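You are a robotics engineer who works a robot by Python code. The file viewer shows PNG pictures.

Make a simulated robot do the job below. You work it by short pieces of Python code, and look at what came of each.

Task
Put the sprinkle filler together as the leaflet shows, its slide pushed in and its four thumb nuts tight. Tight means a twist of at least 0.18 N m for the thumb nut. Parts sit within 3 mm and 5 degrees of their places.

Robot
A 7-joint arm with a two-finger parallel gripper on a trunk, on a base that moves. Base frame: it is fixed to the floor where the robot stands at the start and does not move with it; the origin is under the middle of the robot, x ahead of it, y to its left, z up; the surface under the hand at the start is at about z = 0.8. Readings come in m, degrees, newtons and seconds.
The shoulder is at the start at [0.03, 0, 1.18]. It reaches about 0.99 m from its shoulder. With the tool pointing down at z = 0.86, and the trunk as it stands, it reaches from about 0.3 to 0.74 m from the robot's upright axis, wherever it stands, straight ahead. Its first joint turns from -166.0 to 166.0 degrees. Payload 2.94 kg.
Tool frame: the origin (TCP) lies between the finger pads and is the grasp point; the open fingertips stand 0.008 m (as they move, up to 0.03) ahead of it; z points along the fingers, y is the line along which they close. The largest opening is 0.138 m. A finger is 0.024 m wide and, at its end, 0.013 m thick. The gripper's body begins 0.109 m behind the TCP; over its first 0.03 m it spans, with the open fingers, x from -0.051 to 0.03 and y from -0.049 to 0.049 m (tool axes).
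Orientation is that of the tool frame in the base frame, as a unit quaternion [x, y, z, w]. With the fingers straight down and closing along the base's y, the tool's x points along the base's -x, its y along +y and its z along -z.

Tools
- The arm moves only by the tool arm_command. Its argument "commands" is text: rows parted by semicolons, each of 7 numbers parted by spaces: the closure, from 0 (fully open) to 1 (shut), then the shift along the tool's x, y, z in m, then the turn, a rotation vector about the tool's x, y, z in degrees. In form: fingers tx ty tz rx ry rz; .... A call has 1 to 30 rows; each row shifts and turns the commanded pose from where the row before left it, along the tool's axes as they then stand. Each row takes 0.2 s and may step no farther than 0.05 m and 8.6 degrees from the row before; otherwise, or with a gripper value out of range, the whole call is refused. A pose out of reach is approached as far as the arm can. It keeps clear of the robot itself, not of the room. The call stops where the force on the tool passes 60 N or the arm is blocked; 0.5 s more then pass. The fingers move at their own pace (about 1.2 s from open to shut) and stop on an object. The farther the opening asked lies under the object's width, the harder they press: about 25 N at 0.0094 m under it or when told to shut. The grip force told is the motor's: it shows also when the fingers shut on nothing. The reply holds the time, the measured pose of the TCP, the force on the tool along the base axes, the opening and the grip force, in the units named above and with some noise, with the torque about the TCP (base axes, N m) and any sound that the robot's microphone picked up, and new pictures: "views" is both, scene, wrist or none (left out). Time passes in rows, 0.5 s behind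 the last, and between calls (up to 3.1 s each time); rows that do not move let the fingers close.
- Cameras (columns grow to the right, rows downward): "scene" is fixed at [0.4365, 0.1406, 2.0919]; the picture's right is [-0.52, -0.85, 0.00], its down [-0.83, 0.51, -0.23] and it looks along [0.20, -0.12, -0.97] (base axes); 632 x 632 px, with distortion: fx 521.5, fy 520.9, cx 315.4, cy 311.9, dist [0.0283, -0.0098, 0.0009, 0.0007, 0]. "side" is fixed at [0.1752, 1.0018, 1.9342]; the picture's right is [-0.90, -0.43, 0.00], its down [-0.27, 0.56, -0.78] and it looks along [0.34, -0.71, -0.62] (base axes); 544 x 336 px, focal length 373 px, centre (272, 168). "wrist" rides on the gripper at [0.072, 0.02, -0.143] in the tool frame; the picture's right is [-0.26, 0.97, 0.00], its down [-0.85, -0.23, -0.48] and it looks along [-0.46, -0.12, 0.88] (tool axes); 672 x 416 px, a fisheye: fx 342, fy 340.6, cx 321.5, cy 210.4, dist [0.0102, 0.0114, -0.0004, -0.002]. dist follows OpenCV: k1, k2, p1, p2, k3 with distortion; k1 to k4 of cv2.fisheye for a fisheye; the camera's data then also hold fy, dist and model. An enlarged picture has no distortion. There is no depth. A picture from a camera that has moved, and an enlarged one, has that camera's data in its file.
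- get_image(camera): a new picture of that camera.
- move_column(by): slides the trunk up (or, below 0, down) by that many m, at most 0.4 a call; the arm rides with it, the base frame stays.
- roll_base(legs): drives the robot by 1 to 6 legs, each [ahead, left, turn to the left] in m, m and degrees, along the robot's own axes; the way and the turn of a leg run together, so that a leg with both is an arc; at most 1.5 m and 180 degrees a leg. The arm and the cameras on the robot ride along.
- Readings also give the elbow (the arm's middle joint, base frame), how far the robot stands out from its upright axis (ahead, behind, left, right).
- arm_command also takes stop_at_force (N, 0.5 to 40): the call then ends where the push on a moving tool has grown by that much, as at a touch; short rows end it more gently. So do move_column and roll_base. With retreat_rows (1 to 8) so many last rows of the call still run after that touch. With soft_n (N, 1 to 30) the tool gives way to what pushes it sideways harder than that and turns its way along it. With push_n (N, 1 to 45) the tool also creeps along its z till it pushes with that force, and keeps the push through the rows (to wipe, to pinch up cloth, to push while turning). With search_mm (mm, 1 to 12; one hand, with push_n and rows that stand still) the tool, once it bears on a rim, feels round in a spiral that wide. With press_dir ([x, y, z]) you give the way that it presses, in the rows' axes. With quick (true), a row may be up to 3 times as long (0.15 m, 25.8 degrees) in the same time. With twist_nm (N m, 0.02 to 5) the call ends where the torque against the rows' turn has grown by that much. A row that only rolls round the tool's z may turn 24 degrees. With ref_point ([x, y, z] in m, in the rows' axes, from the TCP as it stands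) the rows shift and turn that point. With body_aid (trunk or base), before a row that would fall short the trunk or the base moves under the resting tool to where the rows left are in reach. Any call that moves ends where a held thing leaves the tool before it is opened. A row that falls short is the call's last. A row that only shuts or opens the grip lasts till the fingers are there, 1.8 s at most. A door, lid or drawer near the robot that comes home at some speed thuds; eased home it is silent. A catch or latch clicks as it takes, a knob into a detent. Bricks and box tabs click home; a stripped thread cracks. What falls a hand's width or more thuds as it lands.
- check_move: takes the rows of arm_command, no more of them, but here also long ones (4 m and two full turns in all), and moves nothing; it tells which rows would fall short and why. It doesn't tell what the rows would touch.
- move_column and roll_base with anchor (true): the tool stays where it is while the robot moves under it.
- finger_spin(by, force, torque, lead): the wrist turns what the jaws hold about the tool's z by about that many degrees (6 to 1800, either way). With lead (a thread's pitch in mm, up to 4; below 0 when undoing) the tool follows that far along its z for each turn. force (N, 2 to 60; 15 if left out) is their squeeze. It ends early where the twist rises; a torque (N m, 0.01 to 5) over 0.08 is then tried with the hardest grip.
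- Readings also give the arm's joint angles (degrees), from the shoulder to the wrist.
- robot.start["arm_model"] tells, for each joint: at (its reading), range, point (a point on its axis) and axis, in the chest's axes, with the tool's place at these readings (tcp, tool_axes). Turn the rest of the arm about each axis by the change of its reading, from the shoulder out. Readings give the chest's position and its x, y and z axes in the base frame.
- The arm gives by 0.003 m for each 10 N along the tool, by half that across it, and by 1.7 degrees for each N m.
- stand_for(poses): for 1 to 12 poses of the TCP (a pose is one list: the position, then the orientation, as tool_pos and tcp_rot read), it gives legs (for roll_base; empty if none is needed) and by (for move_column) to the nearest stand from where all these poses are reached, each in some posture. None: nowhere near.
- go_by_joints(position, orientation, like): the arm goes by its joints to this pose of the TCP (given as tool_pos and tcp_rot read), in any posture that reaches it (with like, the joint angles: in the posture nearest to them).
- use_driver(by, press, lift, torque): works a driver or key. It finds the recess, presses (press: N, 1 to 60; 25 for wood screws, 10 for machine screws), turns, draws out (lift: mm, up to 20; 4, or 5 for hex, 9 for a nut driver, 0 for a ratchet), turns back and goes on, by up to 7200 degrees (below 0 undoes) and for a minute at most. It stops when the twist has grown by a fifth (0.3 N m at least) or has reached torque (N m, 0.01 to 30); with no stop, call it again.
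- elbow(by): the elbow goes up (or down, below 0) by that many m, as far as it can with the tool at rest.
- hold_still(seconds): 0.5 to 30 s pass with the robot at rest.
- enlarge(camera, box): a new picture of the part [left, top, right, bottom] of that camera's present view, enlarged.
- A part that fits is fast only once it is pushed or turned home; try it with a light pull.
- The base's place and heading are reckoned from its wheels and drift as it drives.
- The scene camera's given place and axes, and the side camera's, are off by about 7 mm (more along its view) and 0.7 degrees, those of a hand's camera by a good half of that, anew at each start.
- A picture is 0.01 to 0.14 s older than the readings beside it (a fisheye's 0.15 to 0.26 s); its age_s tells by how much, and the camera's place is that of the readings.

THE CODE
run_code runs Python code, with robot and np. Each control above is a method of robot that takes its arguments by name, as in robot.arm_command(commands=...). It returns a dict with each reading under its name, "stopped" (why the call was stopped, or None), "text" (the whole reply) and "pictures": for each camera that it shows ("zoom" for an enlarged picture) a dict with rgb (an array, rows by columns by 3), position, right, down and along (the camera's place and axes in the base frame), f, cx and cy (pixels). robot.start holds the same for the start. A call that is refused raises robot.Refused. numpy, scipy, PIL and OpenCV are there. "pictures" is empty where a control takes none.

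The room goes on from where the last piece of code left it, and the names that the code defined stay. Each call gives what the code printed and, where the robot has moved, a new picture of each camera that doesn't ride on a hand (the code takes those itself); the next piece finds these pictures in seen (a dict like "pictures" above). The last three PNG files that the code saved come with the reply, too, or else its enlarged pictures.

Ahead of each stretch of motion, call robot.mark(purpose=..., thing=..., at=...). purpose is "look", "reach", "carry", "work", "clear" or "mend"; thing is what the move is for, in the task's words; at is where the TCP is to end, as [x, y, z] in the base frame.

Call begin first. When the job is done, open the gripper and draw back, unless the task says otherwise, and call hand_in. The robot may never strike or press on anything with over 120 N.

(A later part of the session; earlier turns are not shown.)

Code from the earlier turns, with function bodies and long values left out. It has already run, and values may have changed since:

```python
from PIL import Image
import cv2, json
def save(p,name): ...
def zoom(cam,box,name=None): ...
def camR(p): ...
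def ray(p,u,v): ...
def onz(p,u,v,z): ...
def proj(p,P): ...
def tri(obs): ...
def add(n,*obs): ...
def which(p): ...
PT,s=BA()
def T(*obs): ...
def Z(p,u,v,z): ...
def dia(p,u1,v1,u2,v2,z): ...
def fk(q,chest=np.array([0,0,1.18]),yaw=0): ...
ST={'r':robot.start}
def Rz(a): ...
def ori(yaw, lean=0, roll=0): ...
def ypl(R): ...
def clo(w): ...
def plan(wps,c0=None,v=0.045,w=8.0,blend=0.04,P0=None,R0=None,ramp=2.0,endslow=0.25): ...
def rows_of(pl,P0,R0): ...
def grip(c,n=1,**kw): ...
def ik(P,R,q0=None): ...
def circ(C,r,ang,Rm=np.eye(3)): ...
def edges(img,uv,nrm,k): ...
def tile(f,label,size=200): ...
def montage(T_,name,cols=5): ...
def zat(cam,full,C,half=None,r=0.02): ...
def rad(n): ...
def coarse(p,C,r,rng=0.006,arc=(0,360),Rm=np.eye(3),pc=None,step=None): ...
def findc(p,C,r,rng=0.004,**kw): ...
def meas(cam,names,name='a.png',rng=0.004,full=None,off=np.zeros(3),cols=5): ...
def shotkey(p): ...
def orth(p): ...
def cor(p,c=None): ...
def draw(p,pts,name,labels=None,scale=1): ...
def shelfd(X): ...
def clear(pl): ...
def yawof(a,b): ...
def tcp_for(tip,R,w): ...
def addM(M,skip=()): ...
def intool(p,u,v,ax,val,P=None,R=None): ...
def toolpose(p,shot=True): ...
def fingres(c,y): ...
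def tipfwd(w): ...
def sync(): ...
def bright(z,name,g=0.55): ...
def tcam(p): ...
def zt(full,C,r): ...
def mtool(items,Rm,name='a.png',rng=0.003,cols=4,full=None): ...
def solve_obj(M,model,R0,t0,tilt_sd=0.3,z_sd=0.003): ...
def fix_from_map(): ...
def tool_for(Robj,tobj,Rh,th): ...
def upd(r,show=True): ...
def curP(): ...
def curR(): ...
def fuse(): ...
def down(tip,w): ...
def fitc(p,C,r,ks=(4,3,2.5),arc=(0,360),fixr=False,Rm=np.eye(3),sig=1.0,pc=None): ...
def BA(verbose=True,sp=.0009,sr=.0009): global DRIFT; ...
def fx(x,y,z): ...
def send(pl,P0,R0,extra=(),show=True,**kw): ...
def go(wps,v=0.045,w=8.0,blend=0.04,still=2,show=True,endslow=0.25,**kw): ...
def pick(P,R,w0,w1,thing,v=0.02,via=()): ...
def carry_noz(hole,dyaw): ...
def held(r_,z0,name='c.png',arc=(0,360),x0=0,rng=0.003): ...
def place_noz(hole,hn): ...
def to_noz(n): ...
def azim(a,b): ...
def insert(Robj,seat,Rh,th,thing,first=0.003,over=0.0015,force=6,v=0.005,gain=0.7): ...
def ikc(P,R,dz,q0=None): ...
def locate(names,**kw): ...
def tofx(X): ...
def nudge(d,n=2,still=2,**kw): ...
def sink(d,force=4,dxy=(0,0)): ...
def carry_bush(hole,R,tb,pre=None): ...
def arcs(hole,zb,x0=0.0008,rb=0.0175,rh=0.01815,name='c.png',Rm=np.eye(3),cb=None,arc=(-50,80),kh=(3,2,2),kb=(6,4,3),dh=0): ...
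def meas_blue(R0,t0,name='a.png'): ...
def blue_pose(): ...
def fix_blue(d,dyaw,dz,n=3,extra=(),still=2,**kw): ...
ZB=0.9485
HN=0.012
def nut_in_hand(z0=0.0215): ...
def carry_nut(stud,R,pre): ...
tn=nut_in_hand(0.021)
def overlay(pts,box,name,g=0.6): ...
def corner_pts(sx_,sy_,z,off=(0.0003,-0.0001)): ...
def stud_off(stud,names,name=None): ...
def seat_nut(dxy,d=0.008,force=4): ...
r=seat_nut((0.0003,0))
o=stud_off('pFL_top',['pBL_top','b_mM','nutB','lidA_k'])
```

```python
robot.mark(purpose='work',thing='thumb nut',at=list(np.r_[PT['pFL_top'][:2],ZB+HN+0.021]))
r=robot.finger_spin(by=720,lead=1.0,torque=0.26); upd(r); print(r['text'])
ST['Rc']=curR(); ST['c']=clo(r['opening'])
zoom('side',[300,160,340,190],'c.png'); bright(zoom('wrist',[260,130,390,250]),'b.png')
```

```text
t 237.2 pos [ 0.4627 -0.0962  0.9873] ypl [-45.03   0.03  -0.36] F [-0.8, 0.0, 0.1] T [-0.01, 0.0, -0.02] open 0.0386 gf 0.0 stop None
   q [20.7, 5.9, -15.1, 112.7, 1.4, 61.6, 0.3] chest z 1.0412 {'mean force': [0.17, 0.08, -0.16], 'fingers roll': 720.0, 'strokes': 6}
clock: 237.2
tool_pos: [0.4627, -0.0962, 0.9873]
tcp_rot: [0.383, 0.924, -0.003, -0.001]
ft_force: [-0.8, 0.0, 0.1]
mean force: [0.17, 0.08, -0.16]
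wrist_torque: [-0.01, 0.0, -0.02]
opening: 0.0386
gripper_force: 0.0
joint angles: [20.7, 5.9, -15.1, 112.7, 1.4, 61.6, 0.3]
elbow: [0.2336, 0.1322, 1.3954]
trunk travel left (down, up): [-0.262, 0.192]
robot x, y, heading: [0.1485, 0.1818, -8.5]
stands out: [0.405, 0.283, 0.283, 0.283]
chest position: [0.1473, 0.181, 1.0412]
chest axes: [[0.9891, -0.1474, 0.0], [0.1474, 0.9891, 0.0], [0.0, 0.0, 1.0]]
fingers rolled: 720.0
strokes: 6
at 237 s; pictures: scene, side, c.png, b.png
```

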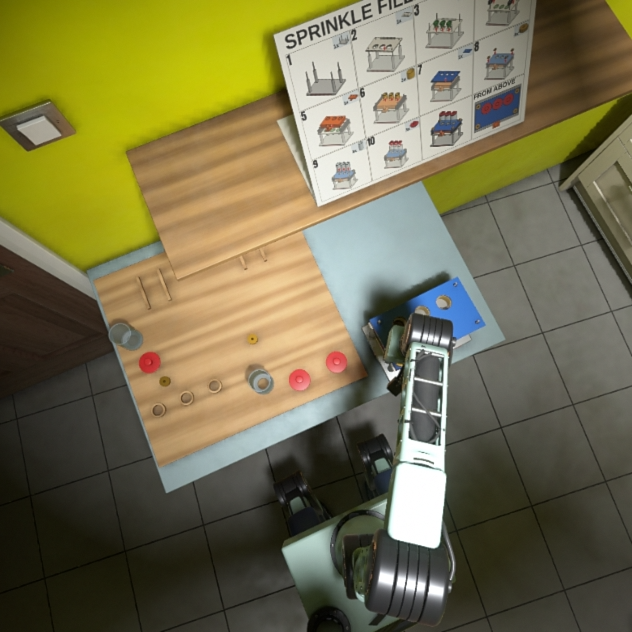

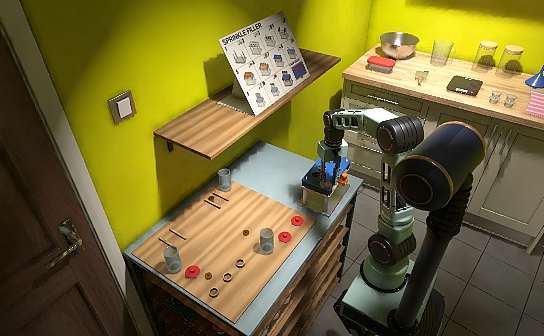

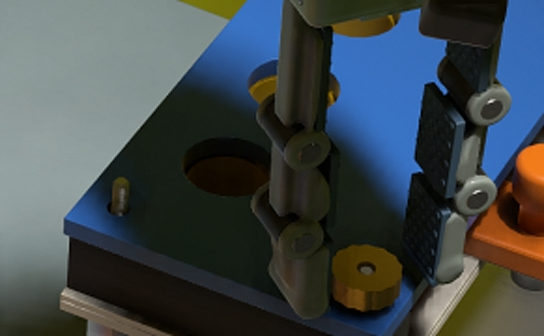

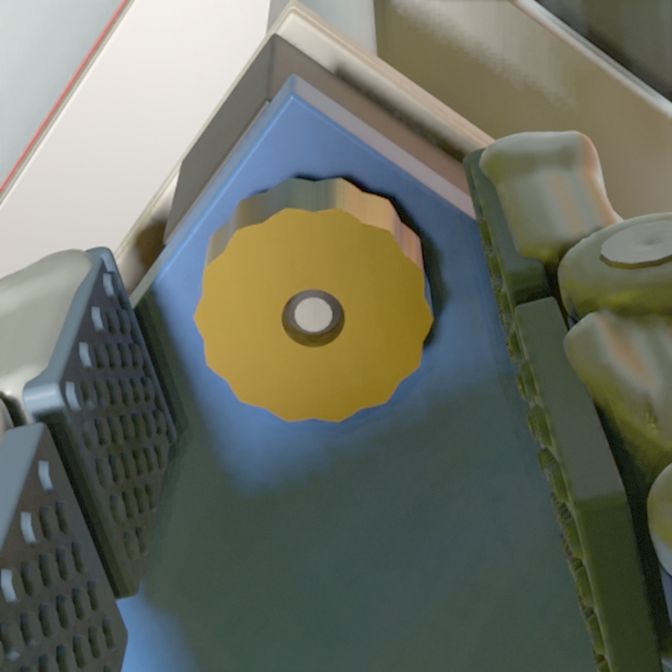

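```python
M=locate(['pFL_top','pBL_top','b_mM','nutB'],name='a.png')
def nut_height(stud,z0):
    P,R=curP(),curR(); C=R.T@(np.r_[PT[stud][:2],z0]-P)
    m=mtool({'hole':(C,0.00335)},R.T,name='b.png',rng=0.002,cols=1)['hole']
    o=P+R@m['o']; d=R@m['d']; t=((PT[stud][:2]-o[:2])@d[:2])/(d[:2]@d[:2]); X=o+d*t
    print('  nut top z',X[2].round(4),'side miss',(X[:2]-PT[stud][:2]).round(4),'tool z',P[2].round(4),'stud in tool',(R.T@(PT[stud]-P)).round(4)); return X[2]
zn=nut_height('pFL_top',0.962)
z=zoom('side',[318,176,336,190]); bright(z,'c.png',0.6)
```

```text
pFL_top d(mm) [ 0.2 -0.5] dia 4.0 inl 1.00
pBL_top d(mm) [1.4 0.3] dia 4.4 inl 0.57
b_mM d(mm) [ 0.1 -0.2] dia 34.2 inl 0.99
nutB d(mm) [-1.5 -1.6] dia 6.3 inl 1.00
  located with ['pFL_top', 'b_mM', 'nutB'] shift [-0.3  0.8  0.7] rot [ 0.05 -0.05 -0.03] res [0.4 0.2 1. ] -> [ 0.4627 -0.0952  0.9887] [-45.18   0.06  -0.31]
hole d(mm) [ 0.3 -0.4] dia 6.8 inl 1.00
  nut top z 0.963 side miss [0.0001 0.    ] tool z 0.9887 stud in tool [-0.0003 -0.0002  0.0267]
at 237 s; pictures: a.png, b.png, c.png
```

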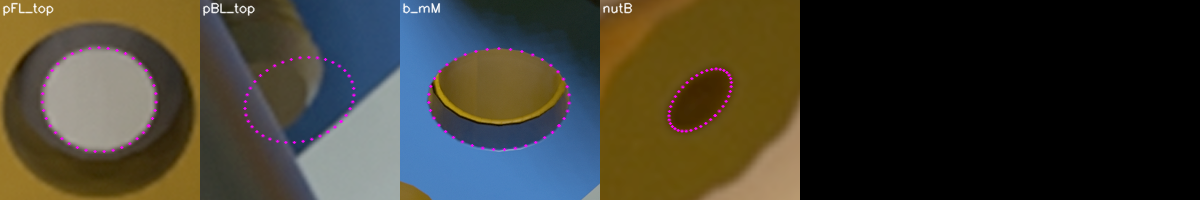

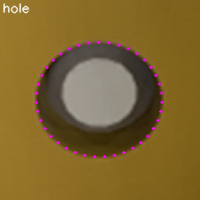

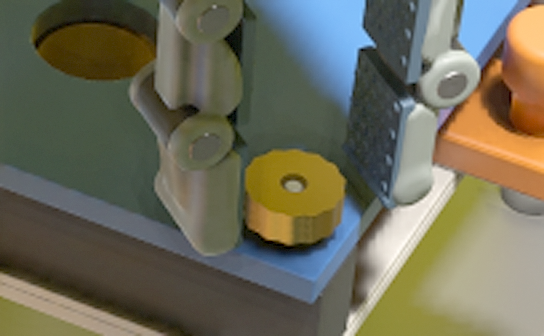

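```python
nudge([0,0,0.004],n=1,still=0)
r=robot.finger_spin(by=1440,lead=1.0,torque=0.26); upd(r); print(r['text'])
ST['Rc']=curR(); ST['c']=clo(r['opening'])
M=locate(['pFL_top','b_mM','nutB'],name=None); zn=nut_height('pFL_top',0.961)
z=zoom('side',[318,176,336,190]); bright(z,'c.png',0.6)
```

```text
t 237.8 pos [ 0.4633 -0.0964  0.9843] ypl [-45.03   0.03  -0.36] F [0.7, 0.4, -0.2] T [0.01, 0.01, 0.02] open 0.0386 gf 0.1 stop None
   q [20.7, 6.2, -15.1, 113.1, 1.5, 60.9, 0.2] chest z 1.0412 {'joints allow': [170.0, -170.0]}
t 300.2 pos [ 0.4641 -0.0959  0.9819] ypl [-29.18  -0.02  -0.83] F [-0.1, 0.0, 0.2] T [0.01, 0.04, -0.01] open 0.038 gf 0.2 stop the twist at the wrist rose to the torque asked for
   q [19.6, 6.3, -16.0, 113.6, 1.1, 60.2, -15.3] chest z 1.0412 {'mean force': [0.06, 0.06, -0.03], 'fingers roll': 912.0, 'strokes': 8}
clock: 300.2
tool_pos: [0.4641, -0.0959, 0.9819]
tcp_rot: [0.252, 0.968, -0.007, -0.002]
ft_force: [-0.1, 0.0, 0.2]
mean force: [0.06, 0.06, -0.03]
wrist_torque: [0.01, 0.04, -0.01]
opening: 0.038
gripper_force: 0.2
joint angles: [19.6, 6.3, -16.0, 113.6, 1.1, 60.2, -15.3]
elbow: [0.2364, 0.1347, 1.3959]
trunk travel left (down, up): [-0.262, 0.192]
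robot x, y, heading: [0.1485, 0.1818, -8.5]
stands out: [0.407, 0.283, 0.283, 0.283]
chest position: [0.1473, 0.181, 1.0412]
chest axes: [[0.9891, -0.1474, 0.0], [0.1474, 0.9891, 0.0], [0.0, 0.0, 1.0]]
fingers rolled: 912.0
strokes: 8
stopped: the twist at the wrist rose to the torque asked for
pFL_top d(mm) [ 1.1 -0.6] dia 4.1 inl 0.99
b_mM d(mm) [ 0.9 -0.5] dia 34.3 inl 0.97
nutB d(mm) [-0.  -1.5] dia 6.5 inl 1.00
  located with ['pFL_top', 'b_mM', 'nutB'] shift [-1.1  0.7  0.4] rot [ 0.04 -0.03 -0.  ] res [0.5 0.1 0.7] -> [ 0.4626 -0.095   0.9816] [-29.29   0.05  -0.77]
hole d(mm) [-0.1  0.3] dia 6.8 inl 0.85
  nut top z 0.9604 side miss [0.0001 0.0001] tool z 0.9816 stud in tool [-0.0005 -0.0003  0.0197]
at 300 s; pictures: scene, side, b.png, c.png
```

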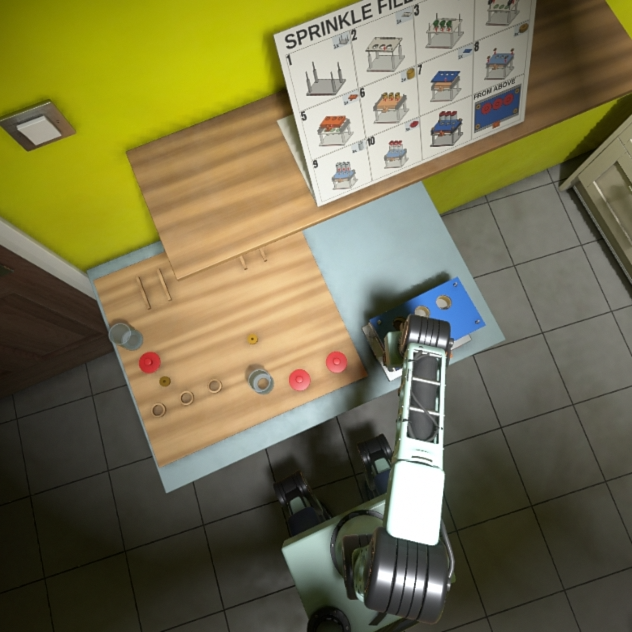

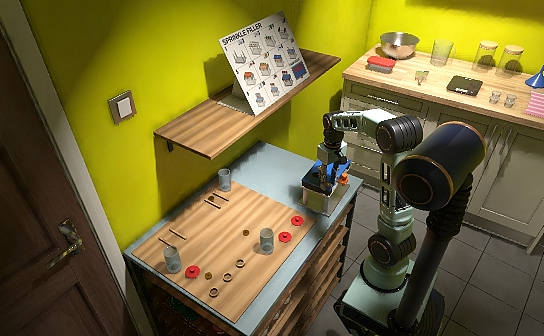

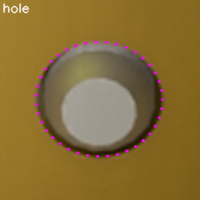

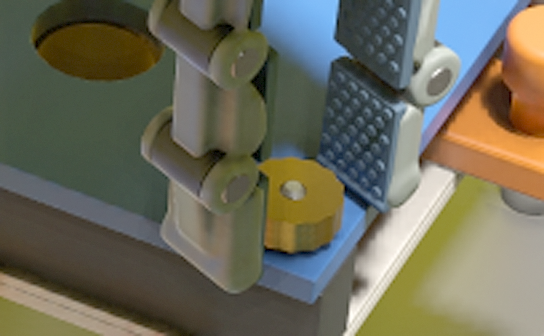

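```python
P=curP(); Rn=ori(-8); hv=down(PT['nutB']+[0,0,0.022],0.042); c=clo(0.042)
wps=[(np.r_[P[:2],1.015],ST['Rc'],c),([0.56,0.02,1.01],ori(-15),c),(hv+[-0.035,-0.02,0.06],Rn,c),(hv,Rn,c)]
pl,_,_=plan(wps,blend=0.04,R0=ST['Rc']); o=clear(pl)
robot.mark(purpose='reach',thing='thumb nut',at=list(hv))
assert min(x[0] for x in o)>0.02
r=go(wps,blend=0.04,endslow=0.15)
Ms=meas('scene',['b_mL','b_mM','b_mR','pFL_top','pBL_top','pFR_top','pBR_top'],rng=0.002,name='b.png',cols=7)
save(robot.get_image(camera='wrist')['pictures']['wrist'],'c.png')
M=locate(['nutB','nutA','nutC','nutD'][0:1]+['nutC','nutD'])
```

```text
min shelf clearance [0.214 0.205 0.185 0.164 0.144 0.123 0.105 0.081 0.056 0.036 0.028 0.027] ik err 0.0 q end [-6. 33.  0. 93.  0. 54.  5.]
t 303.1 pos [0.7048 0.1521 0.8691] ypl [-8.26 -0.22 -0.13] F [-0.1, 0.8, -0.2] T [-0.01, -0.05, 0.0] open 0.042 gf 0.1 stop None
   q [-5.3, 33.7, 0.9, 92.9, -0.6, 53.5, 6.3] chest z 1.0412 {'mean force': [0.11, 0.32, -0.04], 'joints allow': [210.0, -220.0]}
b_mL d(mm) [-0.  0.] dia 34.3 inl 0.92
b_mM d(mm) [-0.  0.] dia 34.4 inl 0.93
b_mR d(mm) [-0.  0.] dia 34.4 inl 0.94
pFL_top d(mm) [0. 0.] dia 4.1 inl 1.00
pBL_top d(mm) [ 0. -0.] dia 4.0 inl 0.99
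pFR_top d(mm) [ 0.2 -0.3] dia 4.0 inl 1.00
pBR_top d(mm) [ 0.2 -0.1] dia 4.0 inl 0.99
nutB d(mm) [-1.2 -0.9] dia 6.8 inl 0.99
nutC d(mm) [-1.2 -1.3] dia 6.5 inl 0.93
  located with ['nutB', 'nutC'] shift [1.  0.9 0.3] rot [ 0.01 -0.   -0.  ] res [0.3 0.1] -> [0.7055 0.1535 0.8699] [-8.34 -0.2  -0.1 ]
at 303 s; pictures: scene, side, b.png, c.png, a.png
```

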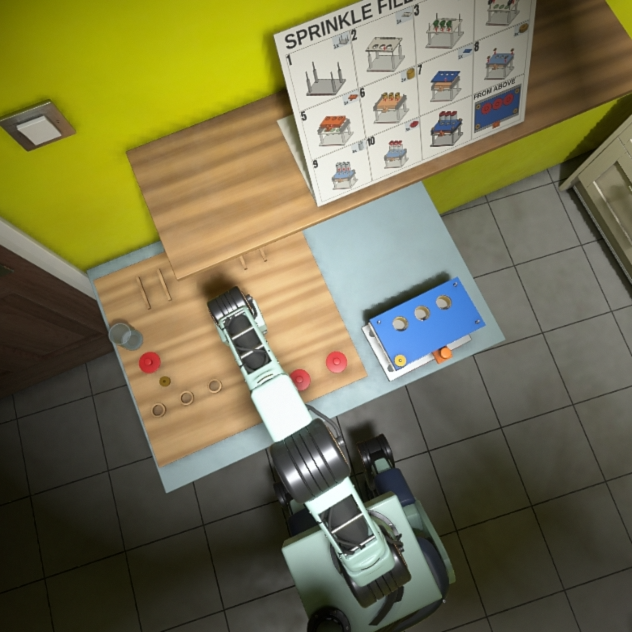

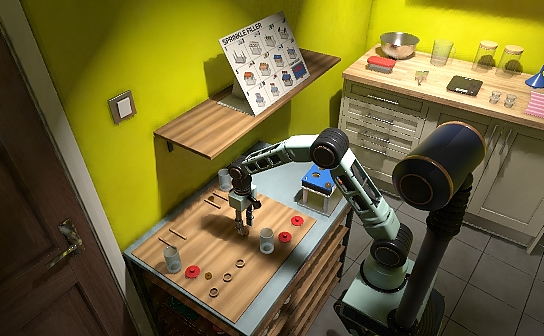

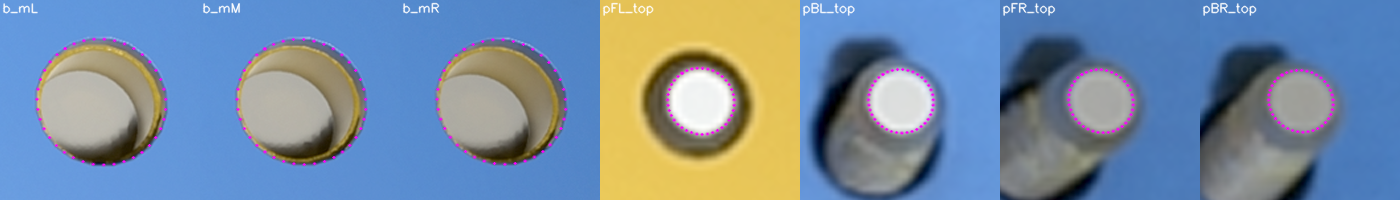

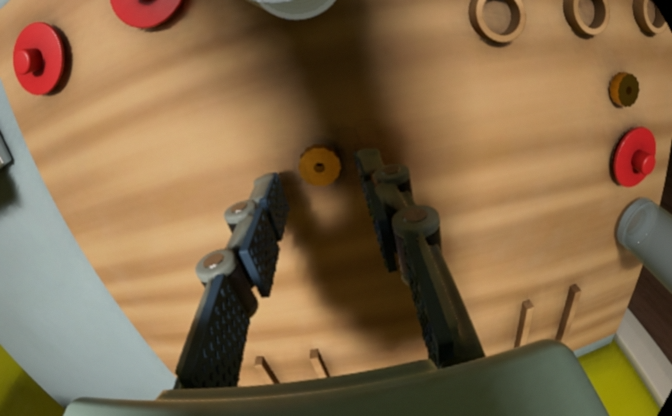

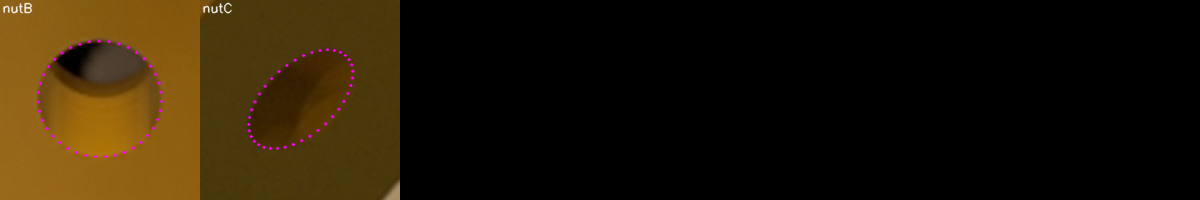

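```python
g=down(PT['nutB']-[0,0,0.0085],0.026)
r=pick(g,Rn,0.042,0.008,'thumb nut',v=0.015)
assert 0.023<r['opening']<0.028
tn=nut_in_hand(0.021); P=curP(); Rp=ori(-25)
r=carry_nut('pBR_top',Rp,[(P+[-0.005,-0.003,0.04],Rn),([0.64,0.06,0.97],Rn),([0.58,-0.08,1.035],ori(-18))])
save(robot.get_image(camera='wrist')['pictures']['wrist'],'b.png')
tn=nut_in_hand(0.021); print(tn)
o=stud_off('pBR_top',['pFR_top','pBL_top','b_mR','b_mM','b_mL','lidA_k'],name='a.png')
```

```text
t 305.3 pos [0.704  0.1501 0.8385] ypl [-8.14  0.01 -0.11] F [-0.5, 0.5, -0.6] T [-0.03, 0.03, 0.0] open 0.0252 gf 25.1 stop None
   q [-5.2, 35.9, 0.8, 94.6, -0.8, 49.4, 6.0] chest z 1.0412 {'mean force': [0.03, 0.1, 0.19], 'joints allow': [210.0, -220.0]}
hole d(mm) [-1.1 -0.3] dia 6.7 inl 0.83
t 309.0 pos [ 0.5387 -0.2979  1.0021] ypl [-24.82   0.05  -0.22] F [-0.4, 0.4, -0.5] T [-0.02, 0.03, 0.01] open 0.0252 gf 24.8 stop None
   q [36.9, 37.8, -13.0, 63.8, 7.9, 79.1, -32.4] chest z 1.0412 {'mean force': [0.0, -0.47, -0.93], 'joints allow': [220.0, -150.0]}
hole d(mm) [-1.1 -0.2] dia 6.8 inl 0.93
[-0.0011 -0.0002  0.021 ]
pFR_top d(mm) [0.7 0.7] dia 4.0 inl 1.00
pBL_top d(mm) [1.  0.7] dia 4.0 inl 0.86
b_mR d(mm) [0.7 0.9] dia 34.2 inl 0.79
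b_mM d(mm) [0.8 0.8] dia 34.2 inl 0.69
  located with ['pFR_top', 'pBL_top', 'b_mR', 'b_mM'] shift [-0.7 -0.7 -0.1] rot [-0.   -0.    0.02] res [0.3 0.5 0.7 0.1] -> [ 0.5383 -0.2983  1.0024] [-24.9    0.06  -0.23]
  stud from nut foot (tool axes, mm) [0.4 0.4 7.4]
at 309 s; pictures: scene, side, b.png, a.png
```

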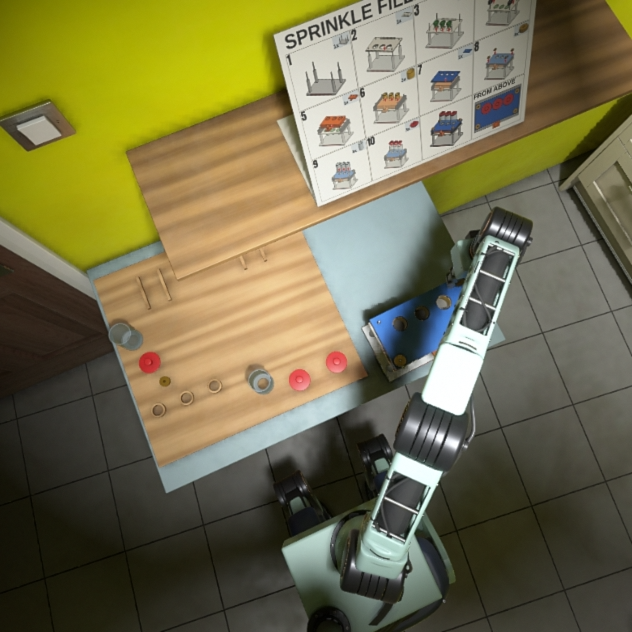

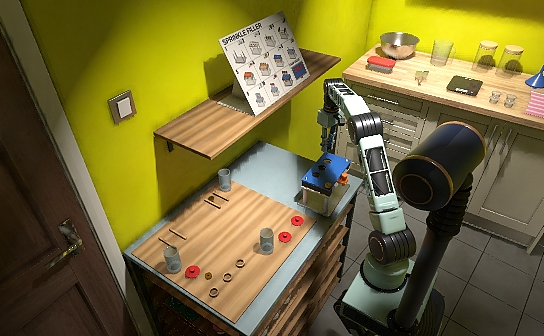

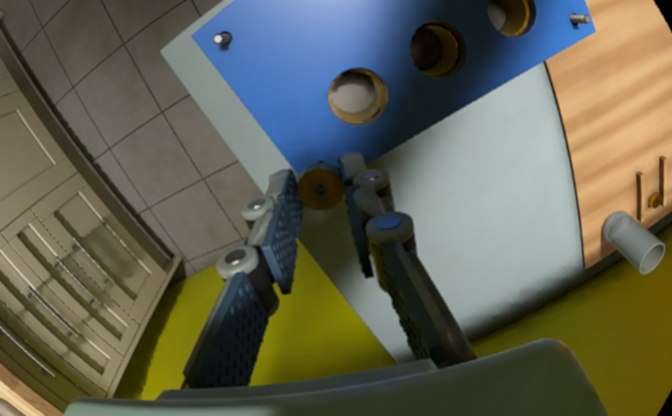

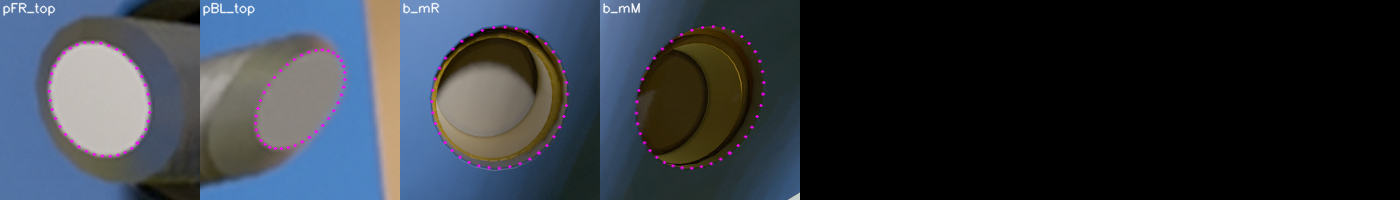

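```python
def seat_nut(o,gain=0.8,force=8,deep=0.009):
    P=curP(); Rc=ST['Rc']; c=ST['c']; l=Rc@np.array([o[0]*gain,o[1]*gain,0]); g=o[2]
    zs=list(np.linspace(0,g-0.001,max(2,int(np.ceil(g/0.003)))+1)[1:])+list(g+np.arange(0.0005,deep+1e-6,0.0014))
    robot.mark(purpose='carry',thing='thumb nut',at=list(P+l-[0,0,g+0.007]))
    return send([(P+l*min(1,(i+1)/2)-[0,0,z],Rc,c) for i,z in enumerate(zs)],P,Rc,stop_at_force=force)
r=seat_nut(o)
o=stud_off('pBR_top',['pFR_top','pBL_top','b_mR','b_mM'])
print(nut_in_hand(0.021)); bright(zoom('wrist',[260,130,390,250]),'b.png')
```

```text
t 311.4 pos [ 0.5373 -0.2993  0.9851] ypl [-24.96  -0.04  -0.36] F [-0.6, -0.7, -1.3] T [-0.02, 0.03, -0.01] open 0.0252 gf 25.1 stop None
   q [36.8, 38.1, -12.9, 66.0, 7.9, 76.6, -32.5] chest z 1.0412 {'joints allow': [220.0, -150.0]}
pFR_top d(mm) [-0.4 -0.6] dia 4.0 inl 1.00
pBL_top d(mm) [-1.4 -2.5] dia 4.2 inl 0.82
b_mR d(mm) [-1.  -0.8] dia 34.0 inl 0.79
b_mM d(mm) [-1.  -1.4] dia 33.9 inl 0.64
  located with ['pFR_top', 'pBL_top', 'b_mR', 'b_mM'] shift [0.7 1.  1.5] rot [ 0.02 -0.01  0.01] res [0.3 0.6 0.5 0.1] -> [ 0.5382 -0.2977  0.9867] [-24.93   0.01  -0.26]
  stud from nut foot (tool axes, mm) [-0.  -0.2 -8.3]
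hole d(mm) [-1.2 -0.2] dia 6.9 inl 1.00
[-0.0012 -0.0002  0.021 ]
at 311 s; pictures: scene, side, b.png
```

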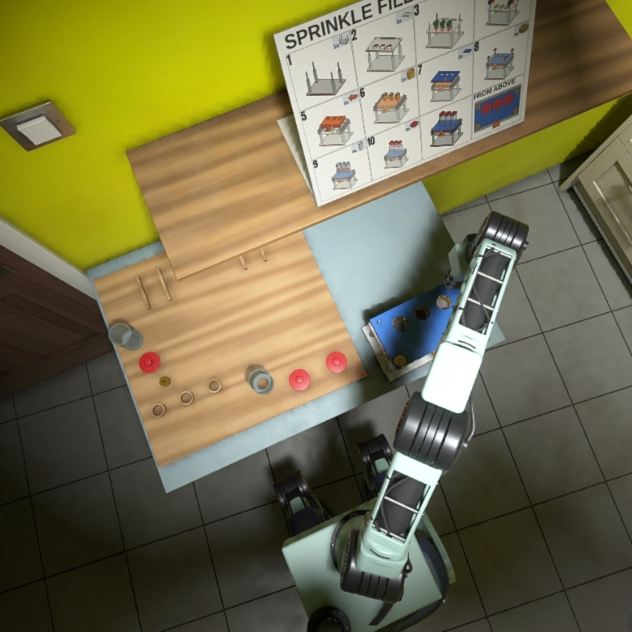

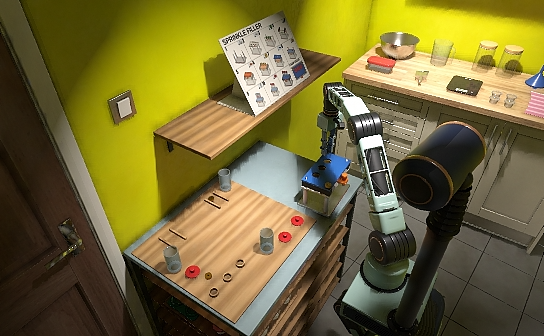

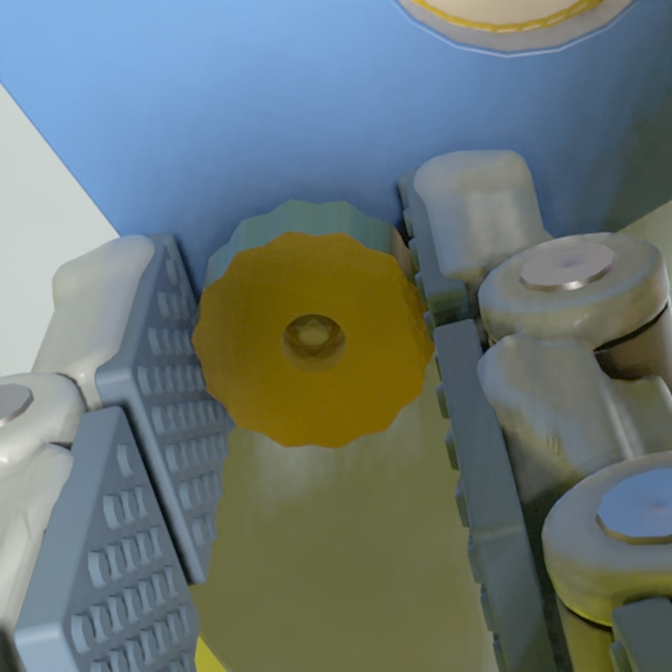

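```python
def spin_nut(stud,names):
    s=curR().T@(PT[stud]-curP())
    robot.mark(purpose='work',thing='thumb nut',at=list(np.r_[PT[stud][:2],ZB+HN+0.021]))
    if np.hypot(s[0],s[1])>0.0007:
        c=clo(0.034); r=robot.arm_command(commands='%.4f 0 0 0 0 0 0; %.4f 0 0 0 0 0 0; %.4f %.5f %.5f 0 0 0 0'%(c,c,c,s[0]*0.85,s[1]*0.85)); upd(r,False)
    tot=0
    for i in range(3):
        r=robot.finger_spin(by=1800,lead=1.0,torque=0.26); upd(r); tot+=r['fingers rolled']
        if r['stopped']: break
    ST['Rc']=curR(); ST['c']=clo(r['opening']); print('rolled',tot)
    M=locate([stud]+names,name=None); return nut_height(stud,0.9605)
zn=spin_nut('pBR_top',['pFR_top','pBL_top','b_mR','b_mM'])
bright(zoom('wrist',[260,130,390,250]),'c.png')
```

```text
t 379.0 pos [ 0.5391 -0.3     0.9808] ypl [133.95  -0.53  -0.22] F [0.2, -0.2, -1.3] T [-0.01, -0.01, 0.0] open 0.0379 gf 0.1 stop None
   q [20.7, 44.1, -44.4, 66.4, 30.1, 79.9, 156.1] chest z 1.0412 {'mean force': [-0.06, 0.05, -0.47], 'fingers roll': 1280.0, 'strokes': 8}
t 400.9 pos [ 0.5386 -0.2986  0.9788] ypl [-168.98   -0.42    0.39] F [-0.9, 0.7, 0.4] T [0.0, 0.02, 0.02] open 0.0379 gf 0.0 stop the twist at the wrist rose to the torque asked for
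   q [26.1, 40.9, -32.9, 66.9, 21.8, 77.4, 103.5] chest z 1.0412 {'mean force': [0.09, -0.22, 0.02], 'fingers roll': 141.0, 'strokes': 3}
rolled 1421.0
pBR_top d(mm) [ 0.8 -0.3] dia 4.0 inl 1.00
pFR_top d(mm) [ 1.3 -0.3] dia 4.0 inl 1.00
pBL_top d(mm) [ 1.1 -1.5] dia 3.9 inl 0.90
b_mR d(mm) [ 0.8 -0.3] dia 34.6 inl 0.57
b_mM d(mm) [ 1.1 -0.7] dia 34.3 inl 0.78
  located with ['pBR_top', 'pFR_top', 'pBL_top', 'b_mM'] shift [-0.6  0.3  0.7] rot [ 0.03 -0.    0.04] res [0.5 0.1 0.7 0.4] -> [ 0.5386 -0.2985  0.9805] [-168.99   -0.46    0.38]
hole d(mm) [-0.1 -0. ] dia 6.7 inl 1.00
  nut top z 0.9608 side miss [-0. -0.] tool z 0.9805 stud in tool [0.0002 0.0001 0.0185]
at 401 s; pictures: scene, side, b.png, c.png
```

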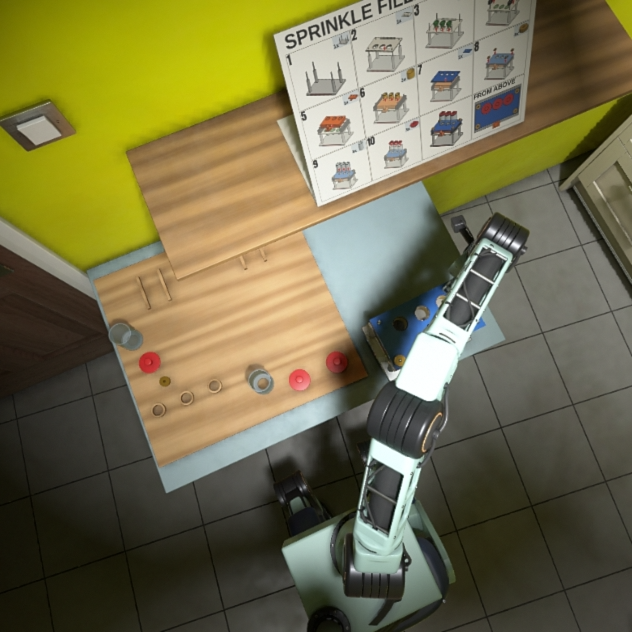

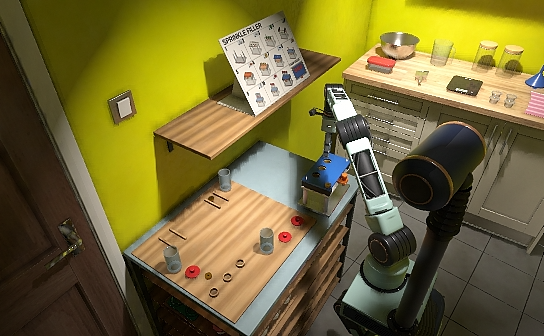

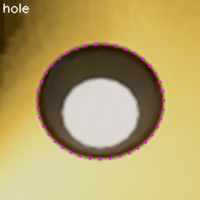

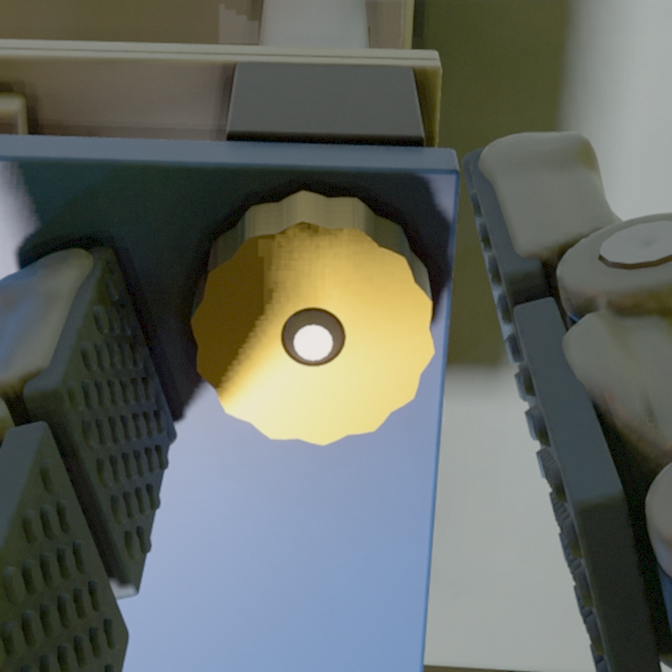

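```python
P=curP(); Rn=ori(-15); hv=down(PT['nutC']+[0,0,0.022],0.042); c=clo(0.042)
wps=[(np.r_[P[:2],1.025],ori(-165),c),([0.60,0.10,1.015],ori(-85),c),(np.r_[hv[0]-0.015,hv[1]-0.02,0.94],Rn,c),(hv,Rn,c)]
pl,_,_=plan(wps,blend=0.04,R0=ST['Rc']); print(len(pl)); o=clear(pl)
robot.mark(purpose='reach',thing='thumb nut',at=list(hv))
assert min(x[0] for x in o)>0.02
r=go(wps,blend=0.04,endslow=0.15)
save(robot.get_image(camera='wrist')['pictures']['wrist'],'c.png')
M=locate(['nutC','lidC_k'])
```

```text
24
min shelf clearance [0.088 0.083 0.086 0.09  0.097 0.104 0.113 0.117 0.119 0.121 0.119 0.111
 0.1   0.088 0.077 0.069 0.068 0.081 0.087 0.098 0.115 0.126 0.133 0.136] ik err 0.0 q end [-29.  42.   0.  77.   0.  61.  36.]
t 406.1 pos [0.7275 0.3863 0.8709] ypl [-15.06  -0.     0.  ] F [0.0, 0.2, 0.5] T [0.02, -0.02, -0.02] open 0.0422 gf 0.0 stop None
   q [-25.3, 42.7, 6.5, 76.8, -5.1, 60.9, 39.2] chest z 1.0412 {'mean force': [0.33, -0.08, 0.12], 'joints allow': [160.0, -240.0]}
nutC d(mm) [ 0.5 -0.6] dia 6.8 inl 0.93
lidC_k d(mm) [ 0.3 -0.3] dia 18.9 inl 0.43
  located with ['nutC'] shift [-0.4  0.5 -0.2] rot [0. 0. 0.] res [0.2] -> [0.7274 0.3872 0.8704] [-15.15  -0.09  -0.04]
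at 406 s; pictures: scene, side, c.png, a.png
```

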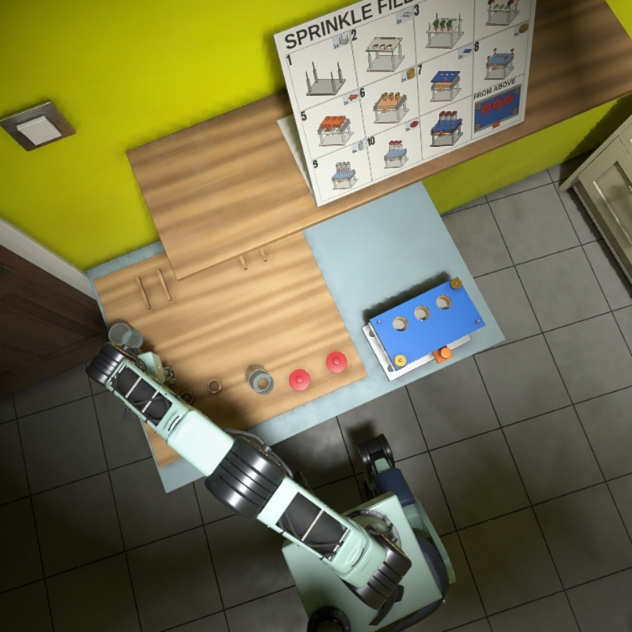

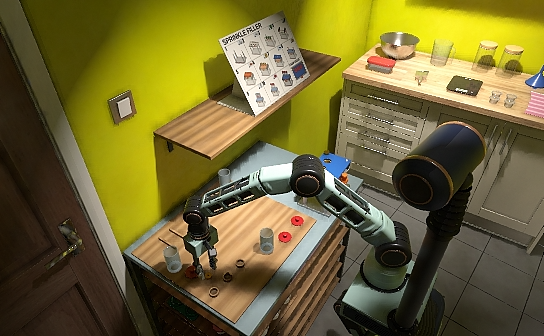

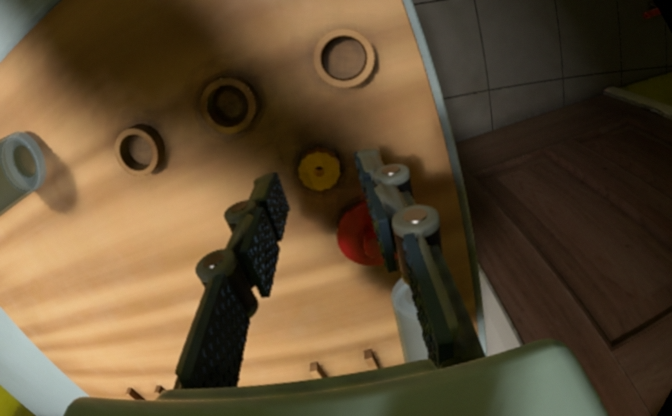

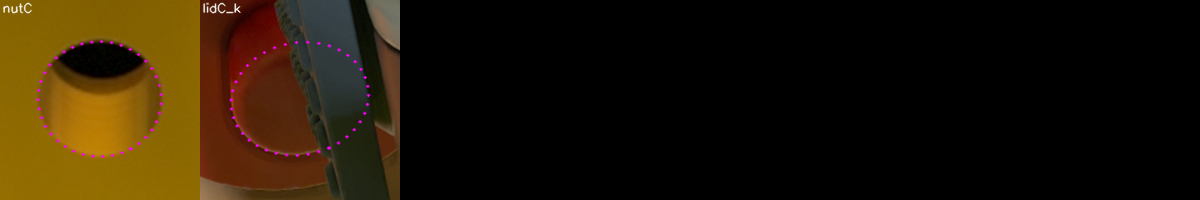

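```python
g=down(PT['nutC']-[0,0,0.008],0.026)
r=pick(g,Rn,0.042,0.008,'thumb nut',v=0.015)
assert 0.023<r['opening']<0.028
tn=nut_in_hand(0.0215); P=curP(); Rp=ori(-15)
r=carry_nut('pFR_top',Rp,[(P+[-0.01,-0.01,0.10],Rn),([0.55,0.0,1.035],Rp)])
save(robot.get_image(camera='wrist')['pictures']['wrist'],'b.png')
tn=nut_in_hand(0.0215); print(tn)
o=stud_off('pFR_top',['pFL_top','pBL_top','pBR_top','b_mR','b_mM','b_mL'],name='a.png')
zz=overlay(corner_pts(-1,-1,ZB),[255,110,365,220],'c.png')
```

```text
t 408.3 pos [0.7301 0.3824 0.8437] ypl [-15.06  -0.     0.  ] F [-0.2, 0.3, -0.4] T [0.03, 0.0, 0.01] open 0.0239 gf 24.8 stop None
   q [-25.1, 44.9, 6.3, 77.6, -5.3, 57.9, 39.0] chest z 1.0412 {'mean force': [0.01, -0.22, -0.19], 'joints allow': [170.0, -240.0]}
hole d(mm) [2.1 0.3] dia 6.7 inl 0.94
t 413.2 pos [ 0.4458 -0.2932  1.0003] ypl [-15.17   0.1    0.13] F [-0.6, -0.4, -0.8] T [-0.03, 0.02, 0.02] open 0.0239 gf 24.7 stop None
   q [39.1, 28.4, -18.3, 80.1, 9.1, 72.9, -51.5] chest z 1.0412 {'mean force': [-0.32, 0.24, -0.5], 'joints allow': [250.0, -130.0]}
hole d(mm) [2.1 0.3] dia 6.7 inl 1.00
[0.0021 0.0003 0.0215]
pFL_top d(mm) [ 0.1 -1.3] dia 4.0 inl 0.94
pBL_top d(mm) [-0.2 -1.6] dia 3.9 inl 0.88
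pBR_top d(mm) [-1.3 -1.4] dia 4.0 inl 0.50
b_mR d(mm) [-0.4 -0.9] dia 34.3 inl 0.64
b_mM d(mm) [-0.2 -1.1] dia 34.2 inl 0.88
b_mL d(mm) [-0.2 -1.4] dia 34.1 inl 0.89
  located with ['pFL_top', 'pBL_top', 'b_mR', 'b_mM', 'b_mL'] shift [-0.2  0.9  0.6] rot [-0.   -0.01  0.04] res [0.3 0.5 0.6 0.1 0.3] -> [ 0.4463 -0.2919  1.0012] [-15.1    0.13   0.08]
  stud from nut foot (tool axes, mm) [1.8 1.7 5.8]
at 413 s; pictures: scene, side, b.png, a.png, c.png
```

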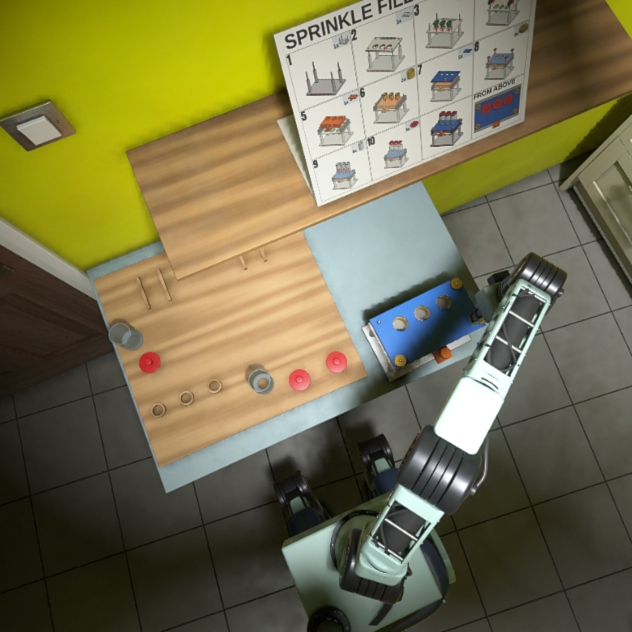

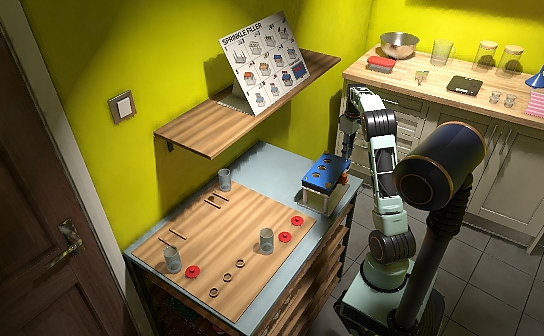

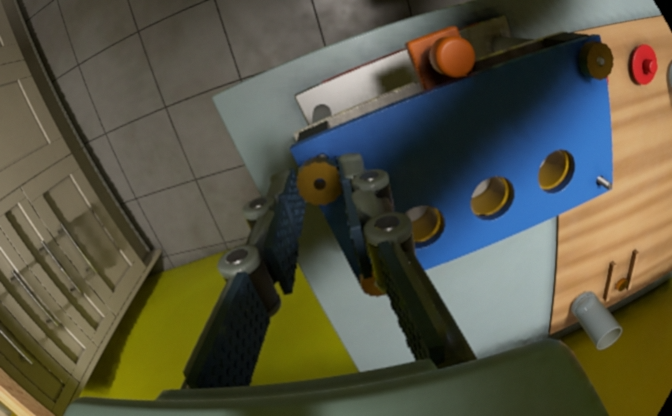

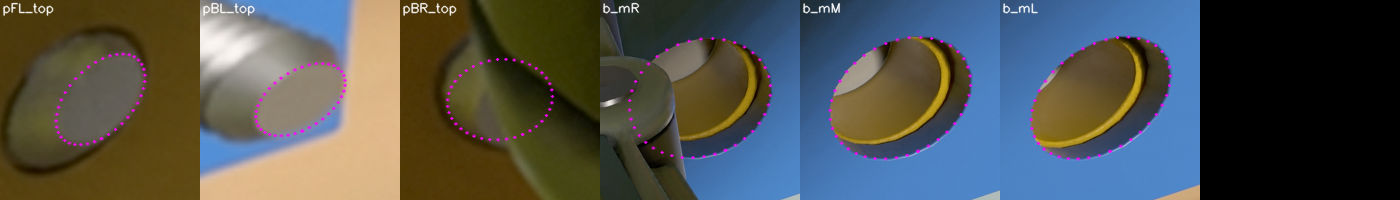

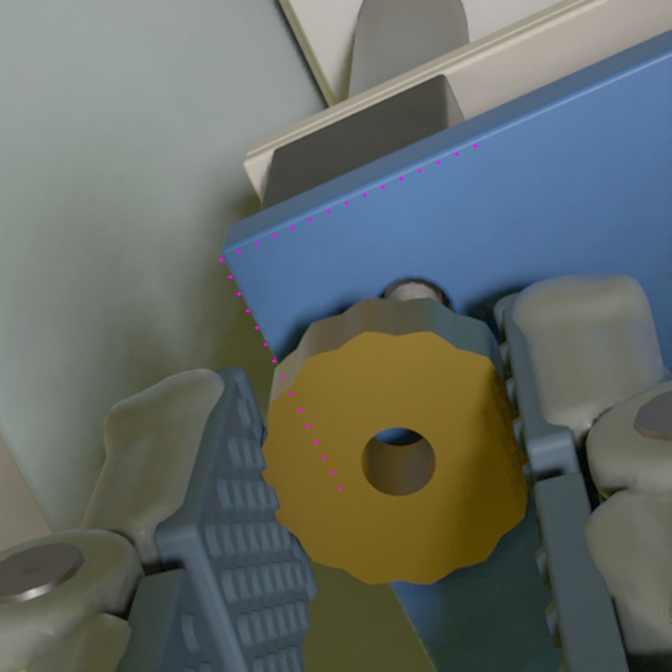

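```python
def nut_in_hand(z0=0.0215,zprior=None):
    m=mtool({'hole':(np.array([0,0,z0]),0.00335)},np.eye(3),name=None,rng=0.003)['hole']; o,d=m['o'],m['d']
    zy=(o+d*(0-o[1])/d[1])[2]; z=zy if zprior is None else (zy+zprior)/2; print('  z by centring',round(zy,4)); return o+d*(z-o[2])/d[2]
tn=nut_in_hand(0.0225,0.8437-PT['nutC'][2]); print(tn)
o=curR().T@(PT['pFR_top']-curP())-tn-[0,0,HN]; print(o)
robot.mark(purpose='carry',thing='thumb nut',at=list(curP()+curR()@o))
nudge([o[0]*0.8,o[1]*0.8,o[2]-0.002],n=3)
o=stud_off('pFR_top',['pFL_top','pBL_top','b_mR','b_mM','b_mL'])
```

```text
hole d(mm) [1.7 0.2] dia 6.7 inl 1.00
  z by centring 0.0239
[ 0.001  -0.      0.0241]
[0.0029 0.0021 0.0032]
t 414.3 pos [ 0.4445 -0.2899  0.9989] ypl [-15.17   0.11   0.02] F [-0.1, 0.4, 0.4] T [0.0, 0.03, 0.02] open 0.0239 gf 24.9 stop None
   q [39.0, 27.9, -18.4, 81.2, 9.0, 72.3, -51.5] chest z 1.0412 {'mean force': [-0.24, -0.09, -0.76], 'joints allow': [250.0, -130.0]}
pFL_top d(mm) [-0.3 -0.7] dia 4.0 inl 0.96
pBL_top d(mm) [-0.3 -0.9] dia 4.3 inl 0.71
b_mR d(mm) [-0.8 -0.3] dia 34.2 inl 0.64
b_mM d(mm) [-0.8 -0.6] dia 34.2 inl 0.92
b_mL d(mm) [-0.7 -0.9] dia 34.2 inl 0.89
  located with ['pFL_top', 'pBL_top', 'b_mR', 'b_mM', 'b_mL'] shift [0.3 0.4 0.5] rot [-0.01 -0.01  0.04] res [0.5 1.  0.6 0.4 0.4] -> [ 0.4449 -0.2895  0.9997] [-15.08   0.08   0.05]
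  stud from nut foot (tool axes, mm) [0.8 0.2 1.7]
at 414 s; pictures: scene, side, 869_zoom.png, 870_zoom.png, 871_zoom.png
```

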